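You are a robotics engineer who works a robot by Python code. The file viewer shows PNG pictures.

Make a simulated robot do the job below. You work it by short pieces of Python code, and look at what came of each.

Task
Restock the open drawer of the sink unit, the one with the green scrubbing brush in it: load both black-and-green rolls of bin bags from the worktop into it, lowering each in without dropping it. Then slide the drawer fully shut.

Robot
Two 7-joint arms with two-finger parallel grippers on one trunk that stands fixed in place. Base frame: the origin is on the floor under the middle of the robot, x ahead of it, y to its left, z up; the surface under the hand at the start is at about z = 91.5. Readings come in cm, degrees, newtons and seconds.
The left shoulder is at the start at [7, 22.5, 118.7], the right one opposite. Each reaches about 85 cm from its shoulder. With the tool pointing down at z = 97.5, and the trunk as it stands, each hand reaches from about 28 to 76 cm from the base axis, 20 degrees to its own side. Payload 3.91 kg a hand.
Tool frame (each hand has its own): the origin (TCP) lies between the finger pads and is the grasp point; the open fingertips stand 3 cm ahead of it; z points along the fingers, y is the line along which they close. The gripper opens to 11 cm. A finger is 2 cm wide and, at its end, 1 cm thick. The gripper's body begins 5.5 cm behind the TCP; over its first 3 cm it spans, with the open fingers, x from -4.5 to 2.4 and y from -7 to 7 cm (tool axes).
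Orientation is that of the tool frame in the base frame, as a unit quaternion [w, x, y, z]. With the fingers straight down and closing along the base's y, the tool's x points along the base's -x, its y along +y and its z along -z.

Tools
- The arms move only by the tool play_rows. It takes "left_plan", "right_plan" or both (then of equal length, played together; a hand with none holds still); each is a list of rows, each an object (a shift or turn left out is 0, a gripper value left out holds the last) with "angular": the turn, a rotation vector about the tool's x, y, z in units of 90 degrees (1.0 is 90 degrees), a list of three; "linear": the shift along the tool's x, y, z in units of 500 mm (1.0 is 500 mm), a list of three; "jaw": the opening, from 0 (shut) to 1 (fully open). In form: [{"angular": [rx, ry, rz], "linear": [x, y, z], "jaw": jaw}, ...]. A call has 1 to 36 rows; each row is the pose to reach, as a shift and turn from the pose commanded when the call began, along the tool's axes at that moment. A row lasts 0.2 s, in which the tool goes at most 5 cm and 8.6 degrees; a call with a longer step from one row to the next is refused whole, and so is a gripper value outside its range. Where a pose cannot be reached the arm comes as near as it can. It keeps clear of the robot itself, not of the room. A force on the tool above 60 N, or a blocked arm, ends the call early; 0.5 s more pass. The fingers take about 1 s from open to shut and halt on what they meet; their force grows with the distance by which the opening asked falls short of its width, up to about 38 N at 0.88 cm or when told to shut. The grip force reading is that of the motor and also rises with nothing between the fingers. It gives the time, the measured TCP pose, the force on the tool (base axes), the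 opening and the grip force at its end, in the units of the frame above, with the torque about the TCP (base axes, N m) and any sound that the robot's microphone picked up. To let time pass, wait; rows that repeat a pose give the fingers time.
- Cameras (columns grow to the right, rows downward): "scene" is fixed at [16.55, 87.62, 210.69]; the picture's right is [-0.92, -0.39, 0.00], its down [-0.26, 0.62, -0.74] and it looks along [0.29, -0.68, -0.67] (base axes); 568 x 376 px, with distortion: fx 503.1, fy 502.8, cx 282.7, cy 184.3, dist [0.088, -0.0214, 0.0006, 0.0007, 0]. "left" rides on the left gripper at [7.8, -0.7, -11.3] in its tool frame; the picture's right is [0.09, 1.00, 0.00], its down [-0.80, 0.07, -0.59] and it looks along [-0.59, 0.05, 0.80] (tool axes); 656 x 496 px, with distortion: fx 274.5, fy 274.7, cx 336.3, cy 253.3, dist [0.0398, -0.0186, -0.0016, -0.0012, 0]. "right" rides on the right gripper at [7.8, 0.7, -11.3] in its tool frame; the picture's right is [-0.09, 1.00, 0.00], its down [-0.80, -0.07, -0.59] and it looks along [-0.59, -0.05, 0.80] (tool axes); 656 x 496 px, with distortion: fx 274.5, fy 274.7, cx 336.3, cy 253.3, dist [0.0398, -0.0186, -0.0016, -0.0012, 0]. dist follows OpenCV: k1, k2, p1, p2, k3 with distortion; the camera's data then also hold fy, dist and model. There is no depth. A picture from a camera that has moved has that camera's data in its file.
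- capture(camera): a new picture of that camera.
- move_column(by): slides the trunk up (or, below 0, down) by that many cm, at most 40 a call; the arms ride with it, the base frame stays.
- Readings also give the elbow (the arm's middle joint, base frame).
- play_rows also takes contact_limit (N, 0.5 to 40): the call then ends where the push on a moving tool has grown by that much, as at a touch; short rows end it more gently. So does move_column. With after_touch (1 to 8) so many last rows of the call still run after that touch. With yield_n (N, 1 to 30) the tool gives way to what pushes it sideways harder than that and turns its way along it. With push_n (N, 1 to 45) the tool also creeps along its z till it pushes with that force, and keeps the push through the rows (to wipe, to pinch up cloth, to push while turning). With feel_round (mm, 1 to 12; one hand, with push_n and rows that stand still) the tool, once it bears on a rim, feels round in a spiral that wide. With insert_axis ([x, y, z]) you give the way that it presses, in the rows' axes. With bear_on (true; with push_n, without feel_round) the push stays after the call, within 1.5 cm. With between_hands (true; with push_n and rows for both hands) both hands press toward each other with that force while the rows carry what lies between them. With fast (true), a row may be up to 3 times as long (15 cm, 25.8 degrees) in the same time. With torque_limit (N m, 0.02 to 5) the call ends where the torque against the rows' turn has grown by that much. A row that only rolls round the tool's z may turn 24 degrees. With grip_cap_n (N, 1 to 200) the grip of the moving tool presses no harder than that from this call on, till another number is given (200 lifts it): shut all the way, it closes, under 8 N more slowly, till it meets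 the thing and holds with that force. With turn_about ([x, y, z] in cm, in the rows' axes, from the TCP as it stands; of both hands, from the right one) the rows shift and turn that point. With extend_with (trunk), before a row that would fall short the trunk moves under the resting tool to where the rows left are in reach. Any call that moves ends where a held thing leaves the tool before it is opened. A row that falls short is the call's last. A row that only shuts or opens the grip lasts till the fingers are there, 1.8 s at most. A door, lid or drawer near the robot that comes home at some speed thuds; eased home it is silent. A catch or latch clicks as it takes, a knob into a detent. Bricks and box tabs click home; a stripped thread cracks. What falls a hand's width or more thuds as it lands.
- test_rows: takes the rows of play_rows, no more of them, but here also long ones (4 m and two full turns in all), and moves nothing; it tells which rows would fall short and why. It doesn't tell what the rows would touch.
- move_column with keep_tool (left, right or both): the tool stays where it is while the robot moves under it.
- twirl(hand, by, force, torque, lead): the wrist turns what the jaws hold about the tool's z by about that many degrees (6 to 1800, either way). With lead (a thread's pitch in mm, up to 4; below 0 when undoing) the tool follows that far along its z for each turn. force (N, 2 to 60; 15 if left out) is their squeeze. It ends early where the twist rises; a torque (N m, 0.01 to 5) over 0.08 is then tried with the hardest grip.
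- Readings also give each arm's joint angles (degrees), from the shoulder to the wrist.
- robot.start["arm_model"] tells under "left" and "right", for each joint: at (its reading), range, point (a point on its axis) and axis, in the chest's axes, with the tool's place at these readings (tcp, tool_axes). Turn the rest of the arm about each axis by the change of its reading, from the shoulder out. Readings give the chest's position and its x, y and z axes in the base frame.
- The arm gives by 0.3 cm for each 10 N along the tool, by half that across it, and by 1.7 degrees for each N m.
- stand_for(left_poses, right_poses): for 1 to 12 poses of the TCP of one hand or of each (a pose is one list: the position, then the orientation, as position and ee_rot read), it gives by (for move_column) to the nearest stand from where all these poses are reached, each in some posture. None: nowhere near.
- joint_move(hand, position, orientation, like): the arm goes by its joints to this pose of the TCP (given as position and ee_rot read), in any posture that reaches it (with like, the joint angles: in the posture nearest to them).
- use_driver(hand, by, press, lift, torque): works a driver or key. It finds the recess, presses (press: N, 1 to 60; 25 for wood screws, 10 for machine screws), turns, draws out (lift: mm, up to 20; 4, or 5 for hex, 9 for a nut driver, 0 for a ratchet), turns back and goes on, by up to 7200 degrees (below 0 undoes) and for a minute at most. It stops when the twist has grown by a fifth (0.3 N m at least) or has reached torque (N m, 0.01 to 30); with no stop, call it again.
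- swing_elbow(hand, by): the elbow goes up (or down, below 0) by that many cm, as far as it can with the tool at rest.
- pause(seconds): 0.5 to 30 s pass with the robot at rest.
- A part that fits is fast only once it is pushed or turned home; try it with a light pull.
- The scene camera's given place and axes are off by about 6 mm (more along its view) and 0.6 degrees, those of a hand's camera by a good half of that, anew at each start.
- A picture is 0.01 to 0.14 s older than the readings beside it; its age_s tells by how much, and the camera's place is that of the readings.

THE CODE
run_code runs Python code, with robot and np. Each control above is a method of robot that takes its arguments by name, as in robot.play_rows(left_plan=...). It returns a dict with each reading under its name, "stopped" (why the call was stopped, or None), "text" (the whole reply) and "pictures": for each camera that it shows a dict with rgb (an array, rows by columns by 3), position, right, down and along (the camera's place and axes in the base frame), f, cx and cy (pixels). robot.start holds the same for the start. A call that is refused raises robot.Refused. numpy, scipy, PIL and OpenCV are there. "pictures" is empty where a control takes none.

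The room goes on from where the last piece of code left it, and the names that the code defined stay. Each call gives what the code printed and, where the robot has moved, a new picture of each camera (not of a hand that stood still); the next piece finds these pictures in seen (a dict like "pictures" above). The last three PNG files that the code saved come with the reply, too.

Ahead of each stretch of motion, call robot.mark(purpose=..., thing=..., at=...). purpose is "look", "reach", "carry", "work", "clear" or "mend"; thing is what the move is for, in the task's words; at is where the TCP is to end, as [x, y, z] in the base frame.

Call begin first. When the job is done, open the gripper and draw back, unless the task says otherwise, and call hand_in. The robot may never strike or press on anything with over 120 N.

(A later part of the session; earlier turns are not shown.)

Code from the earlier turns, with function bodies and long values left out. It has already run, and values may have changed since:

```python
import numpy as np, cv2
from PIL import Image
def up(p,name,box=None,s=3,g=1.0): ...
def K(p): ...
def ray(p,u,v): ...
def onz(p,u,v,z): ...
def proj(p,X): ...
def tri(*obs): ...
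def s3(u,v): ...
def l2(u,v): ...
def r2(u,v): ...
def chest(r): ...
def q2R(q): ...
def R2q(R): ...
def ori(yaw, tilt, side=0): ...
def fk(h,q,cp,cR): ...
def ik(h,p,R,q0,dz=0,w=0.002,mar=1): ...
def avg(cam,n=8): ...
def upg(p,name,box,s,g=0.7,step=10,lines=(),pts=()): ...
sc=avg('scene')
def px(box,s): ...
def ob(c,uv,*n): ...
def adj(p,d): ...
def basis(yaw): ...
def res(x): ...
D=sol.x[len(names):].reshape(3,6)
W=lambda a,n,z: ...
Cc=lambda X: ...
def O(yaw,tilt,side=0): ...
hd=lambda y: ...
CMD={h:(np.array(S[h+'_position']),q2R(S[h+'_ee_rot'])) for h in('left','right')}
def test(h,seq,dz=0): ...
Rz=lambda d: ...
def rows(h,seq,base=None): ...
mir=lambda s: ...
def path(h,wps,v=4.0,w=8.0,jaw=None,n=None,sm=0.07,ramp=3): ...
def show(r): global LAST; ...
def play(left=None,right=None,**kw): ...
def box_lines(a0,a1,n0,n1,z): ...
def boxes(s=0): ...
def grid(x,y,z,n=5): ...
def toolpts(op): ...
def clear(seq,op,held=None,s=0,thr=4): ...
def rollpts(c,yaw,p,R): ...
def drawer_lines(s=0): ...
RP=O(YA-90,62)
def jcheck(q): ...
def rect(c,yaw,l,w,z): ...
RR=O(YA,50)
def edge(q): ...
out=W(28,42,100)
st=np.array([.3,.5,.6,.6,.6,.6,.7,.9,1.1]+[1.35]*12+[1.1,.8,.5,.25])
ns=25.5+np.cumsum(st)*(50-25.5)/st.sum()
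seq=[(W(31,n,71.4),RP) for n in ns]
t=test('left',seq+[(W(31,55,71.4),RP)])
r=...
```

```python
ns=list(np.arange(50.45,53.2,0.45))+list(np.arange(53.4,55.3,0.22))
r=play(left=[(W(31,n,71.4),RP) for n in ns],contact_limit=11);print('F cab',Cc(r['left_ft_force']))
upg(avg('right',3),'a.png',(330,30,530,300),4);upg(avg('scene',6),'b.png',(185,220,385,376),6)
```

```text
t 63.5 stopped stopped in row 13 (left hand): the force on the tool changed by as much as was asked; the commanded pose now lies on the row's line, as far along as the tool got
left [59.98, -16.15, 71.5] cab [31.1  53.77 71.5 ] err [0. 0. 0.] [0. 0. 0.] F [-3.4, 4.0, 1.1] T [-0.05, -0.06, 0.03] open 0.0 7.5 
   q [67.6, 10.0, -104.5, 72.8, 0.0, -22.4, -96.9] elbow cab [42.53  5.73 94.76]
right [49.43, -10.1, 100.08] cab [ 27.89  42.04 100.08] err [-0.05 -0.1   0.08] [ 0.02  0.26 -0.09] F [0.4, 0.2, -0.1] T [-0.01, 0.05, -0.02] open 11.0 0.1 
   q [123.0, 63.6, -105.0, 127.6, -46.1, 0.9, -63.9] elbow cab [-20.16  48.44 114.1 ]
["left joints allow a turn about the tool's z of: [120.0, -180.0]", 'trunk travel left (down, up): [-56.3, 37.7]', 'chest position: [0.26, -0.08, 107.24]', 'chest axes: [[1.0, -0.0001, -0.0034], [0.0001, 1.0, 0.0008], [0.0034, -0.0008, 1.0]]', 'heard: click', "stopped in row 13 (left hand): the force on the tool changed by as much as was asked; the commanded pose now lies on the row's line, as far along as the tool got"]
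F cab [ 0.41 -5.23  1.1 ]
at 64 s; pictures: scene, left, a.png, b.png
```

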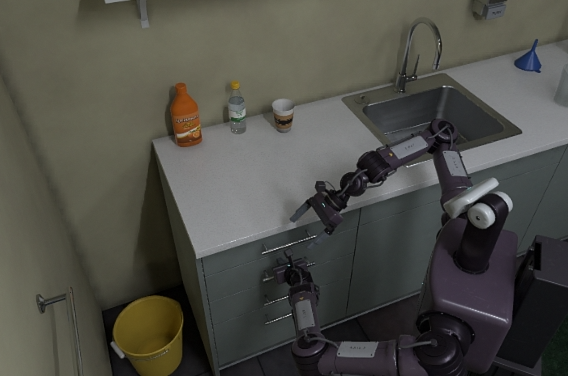

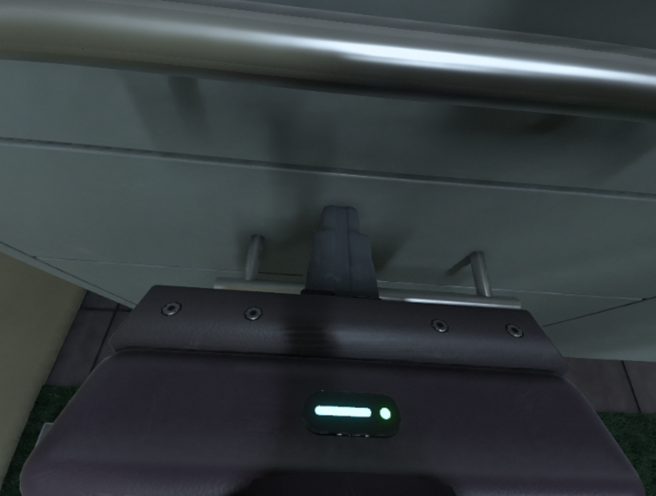

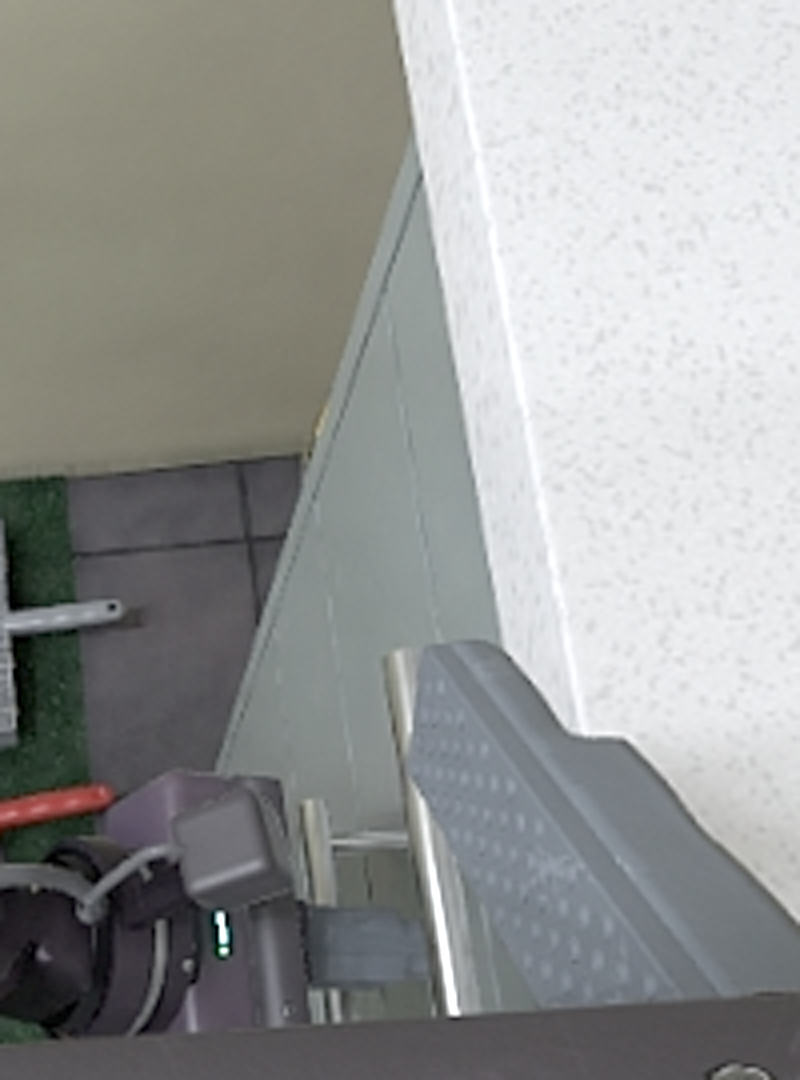

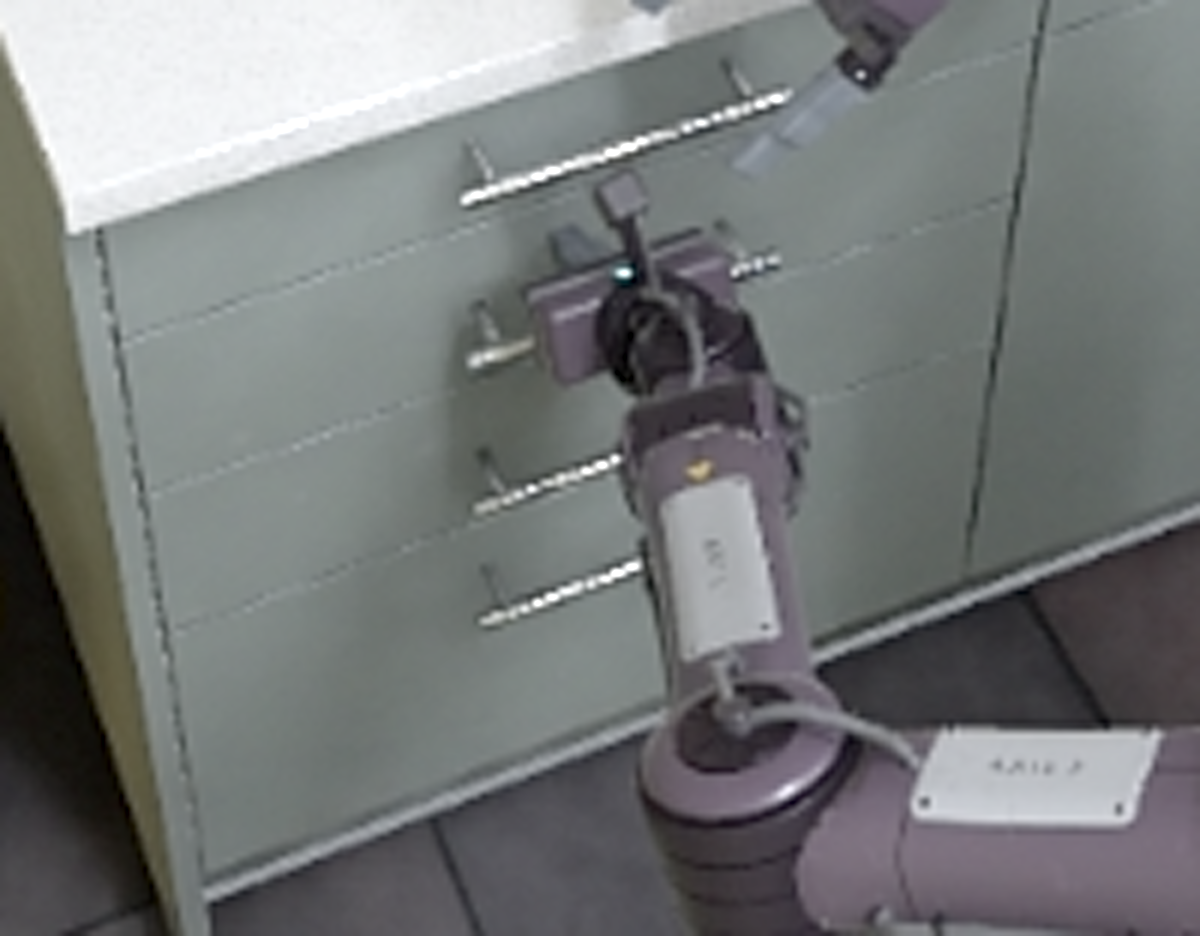

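```python
end=W(32,37,73)
seq=path('left',[(end,RP)],v=2.6)
seq=[(x[0],x[1],0.0 if Cc(x[0])[1]>50 else 1.0) for x in seq]
t=test('left',seq);print(t)
if 'every row' in t:
    robot.mark(purpose='clear',thing='drawer with the green scrubbing brush',at=[float(x) for x in end])
    r=play(left=seq)
scf=avg('scene',6);upg(scf,'a.png',(0,0,568,376),3);upg(avg('right',3),'b.png',(330,30,530,300),3)
Image.fromarray(cv2.resize(np.clip(np.abs(scf['rgb']-sc['rgb'])*4,0,255).astype(np.uint8),None,fx=2,fy=2)).save('c.png')
```

```text
every row is in reach
t 66.0 stopped None
left [48.81, -3.67, 73.1] cab [31.99 37.05 73.1 ] err [ 0.03 -0.04  0.1 ] [0.1  0.05 0.02] F [-0.1, 0.1, -0.9] T [0.02, -0.01, -0.01] open 10.99 0.1 
   q [68.4, 38.9, -112.2, 109.7, 11.5, -30.5, -107.2] elbow cab [48.97 -7.47 97.07]
right [49.53, -9.98, 100.0] cab [ 28.05  42.02 100.  ] err [ 0.05  0.02 -0.  ] [ 0.02  0.26 -0.09] F [0.1, 0.2, -0.1] T [0.0, 0.0, -0.02] open 11.0 0.1 
   q [122.9, 63.5, -105.0, 127.6, -46.1, 0.8, -63.9] elbow cab [-20.06  48.43 114.23]
["left joints allow a turn about the tool's z of: [90.0, -350.0]", 'trunk travel left (down, up): [-56.3, 37.7]', 'chest position: [0.28, -0.07, 107.24]', 'chest axes: [[1.0, 0.0, -0.0037], [0.0, 1.0, 0.0006], [0.0037, -0.0006, 1.0]]']
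at 66 s; pictures: scene, left, a.png, b.png, c.png
```

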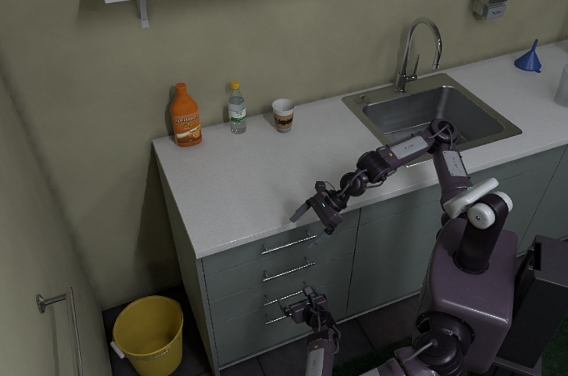

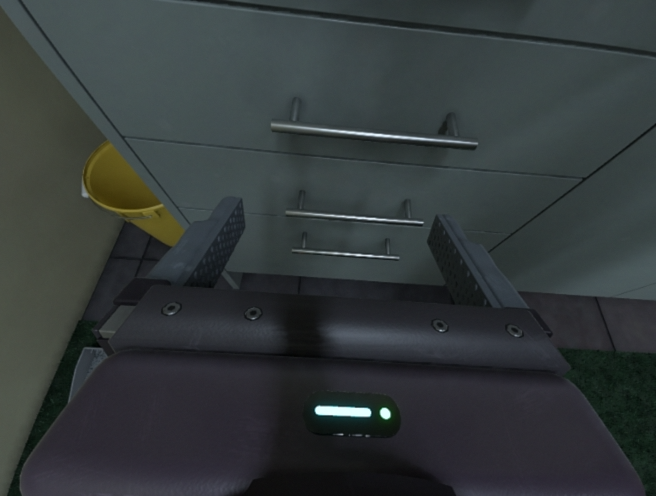

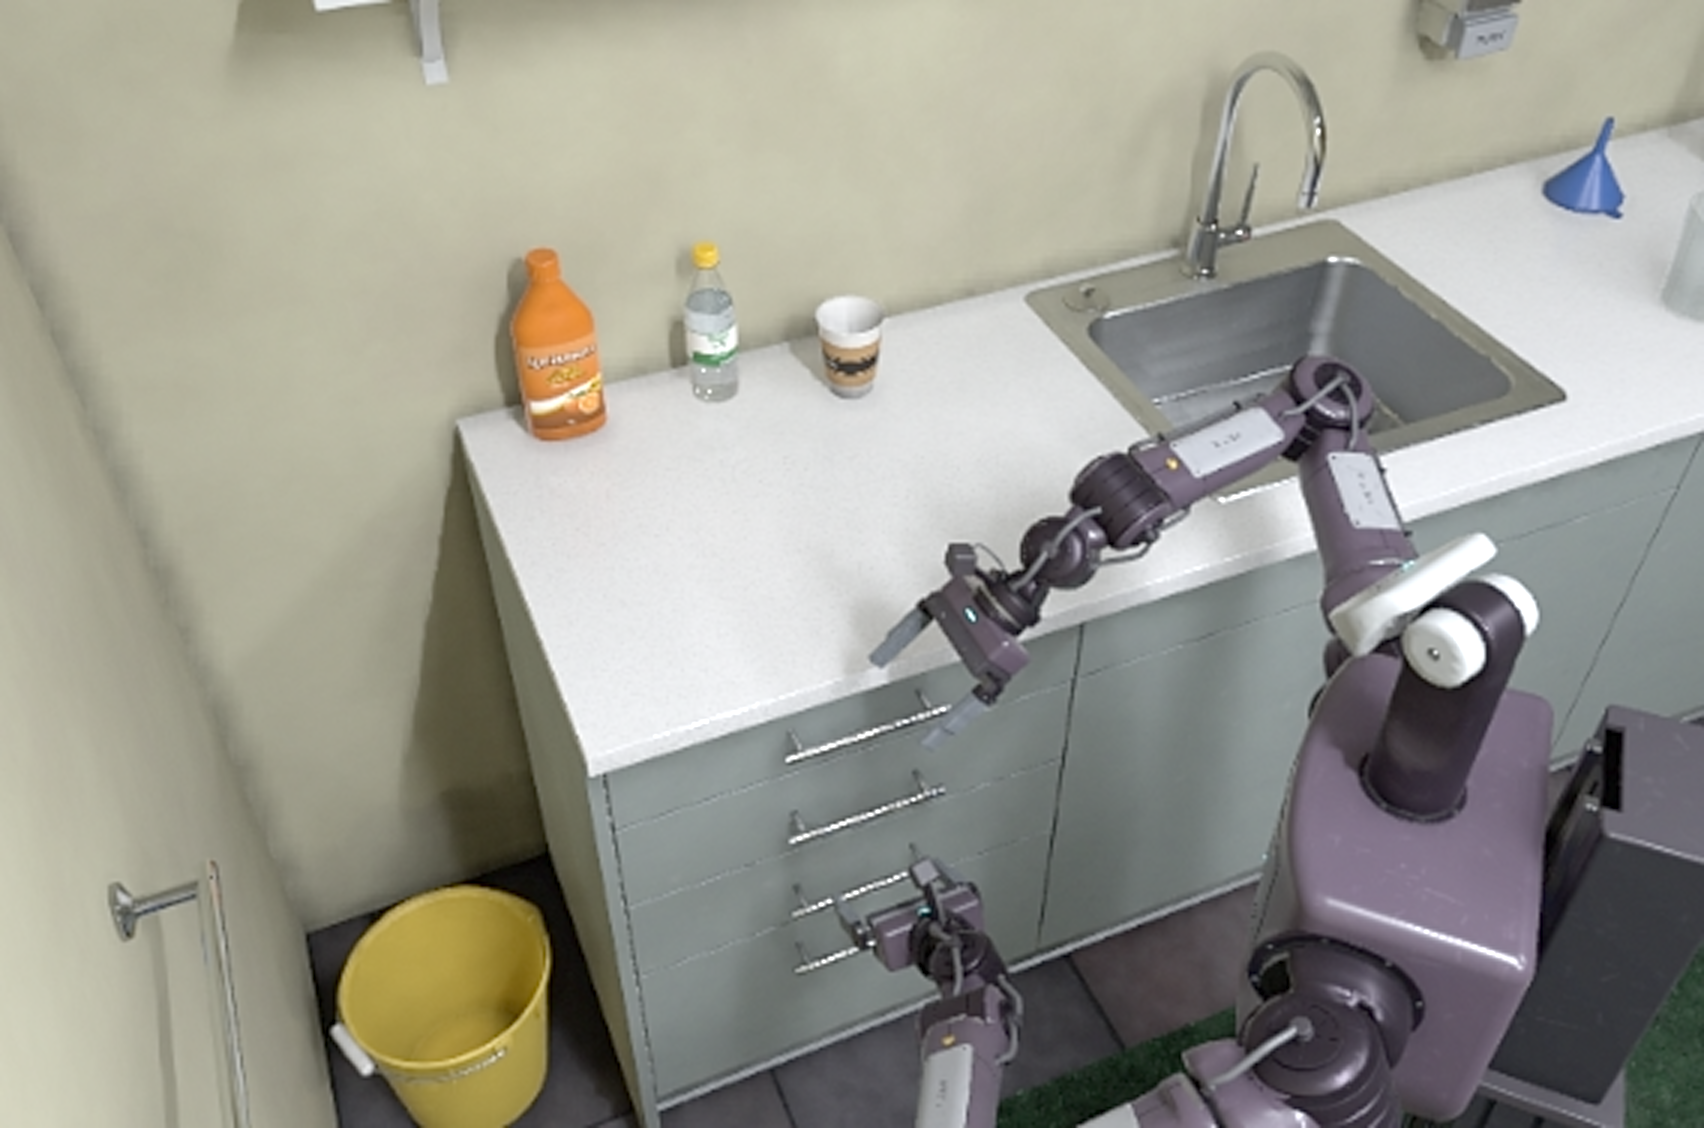

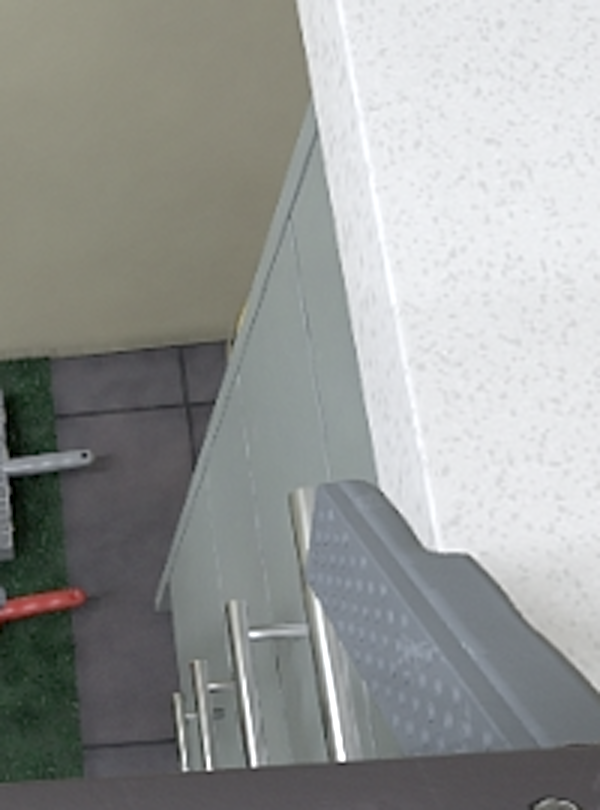

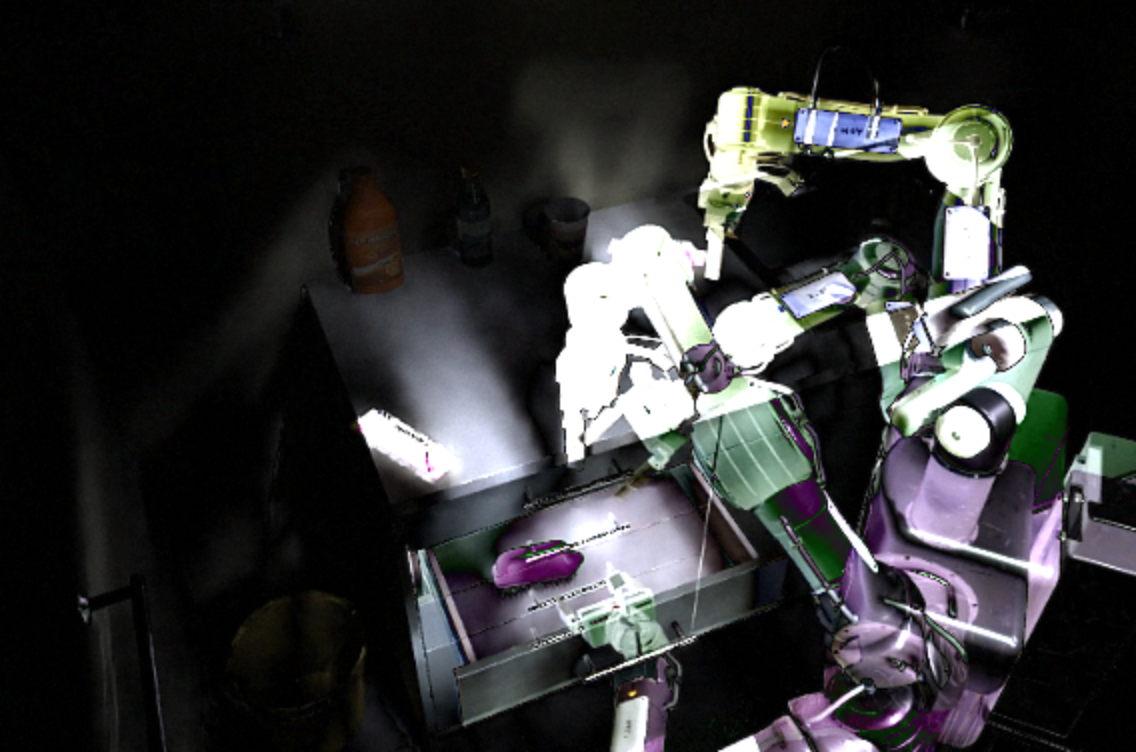

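Request:
hand_in()

```text
Handed in.
```

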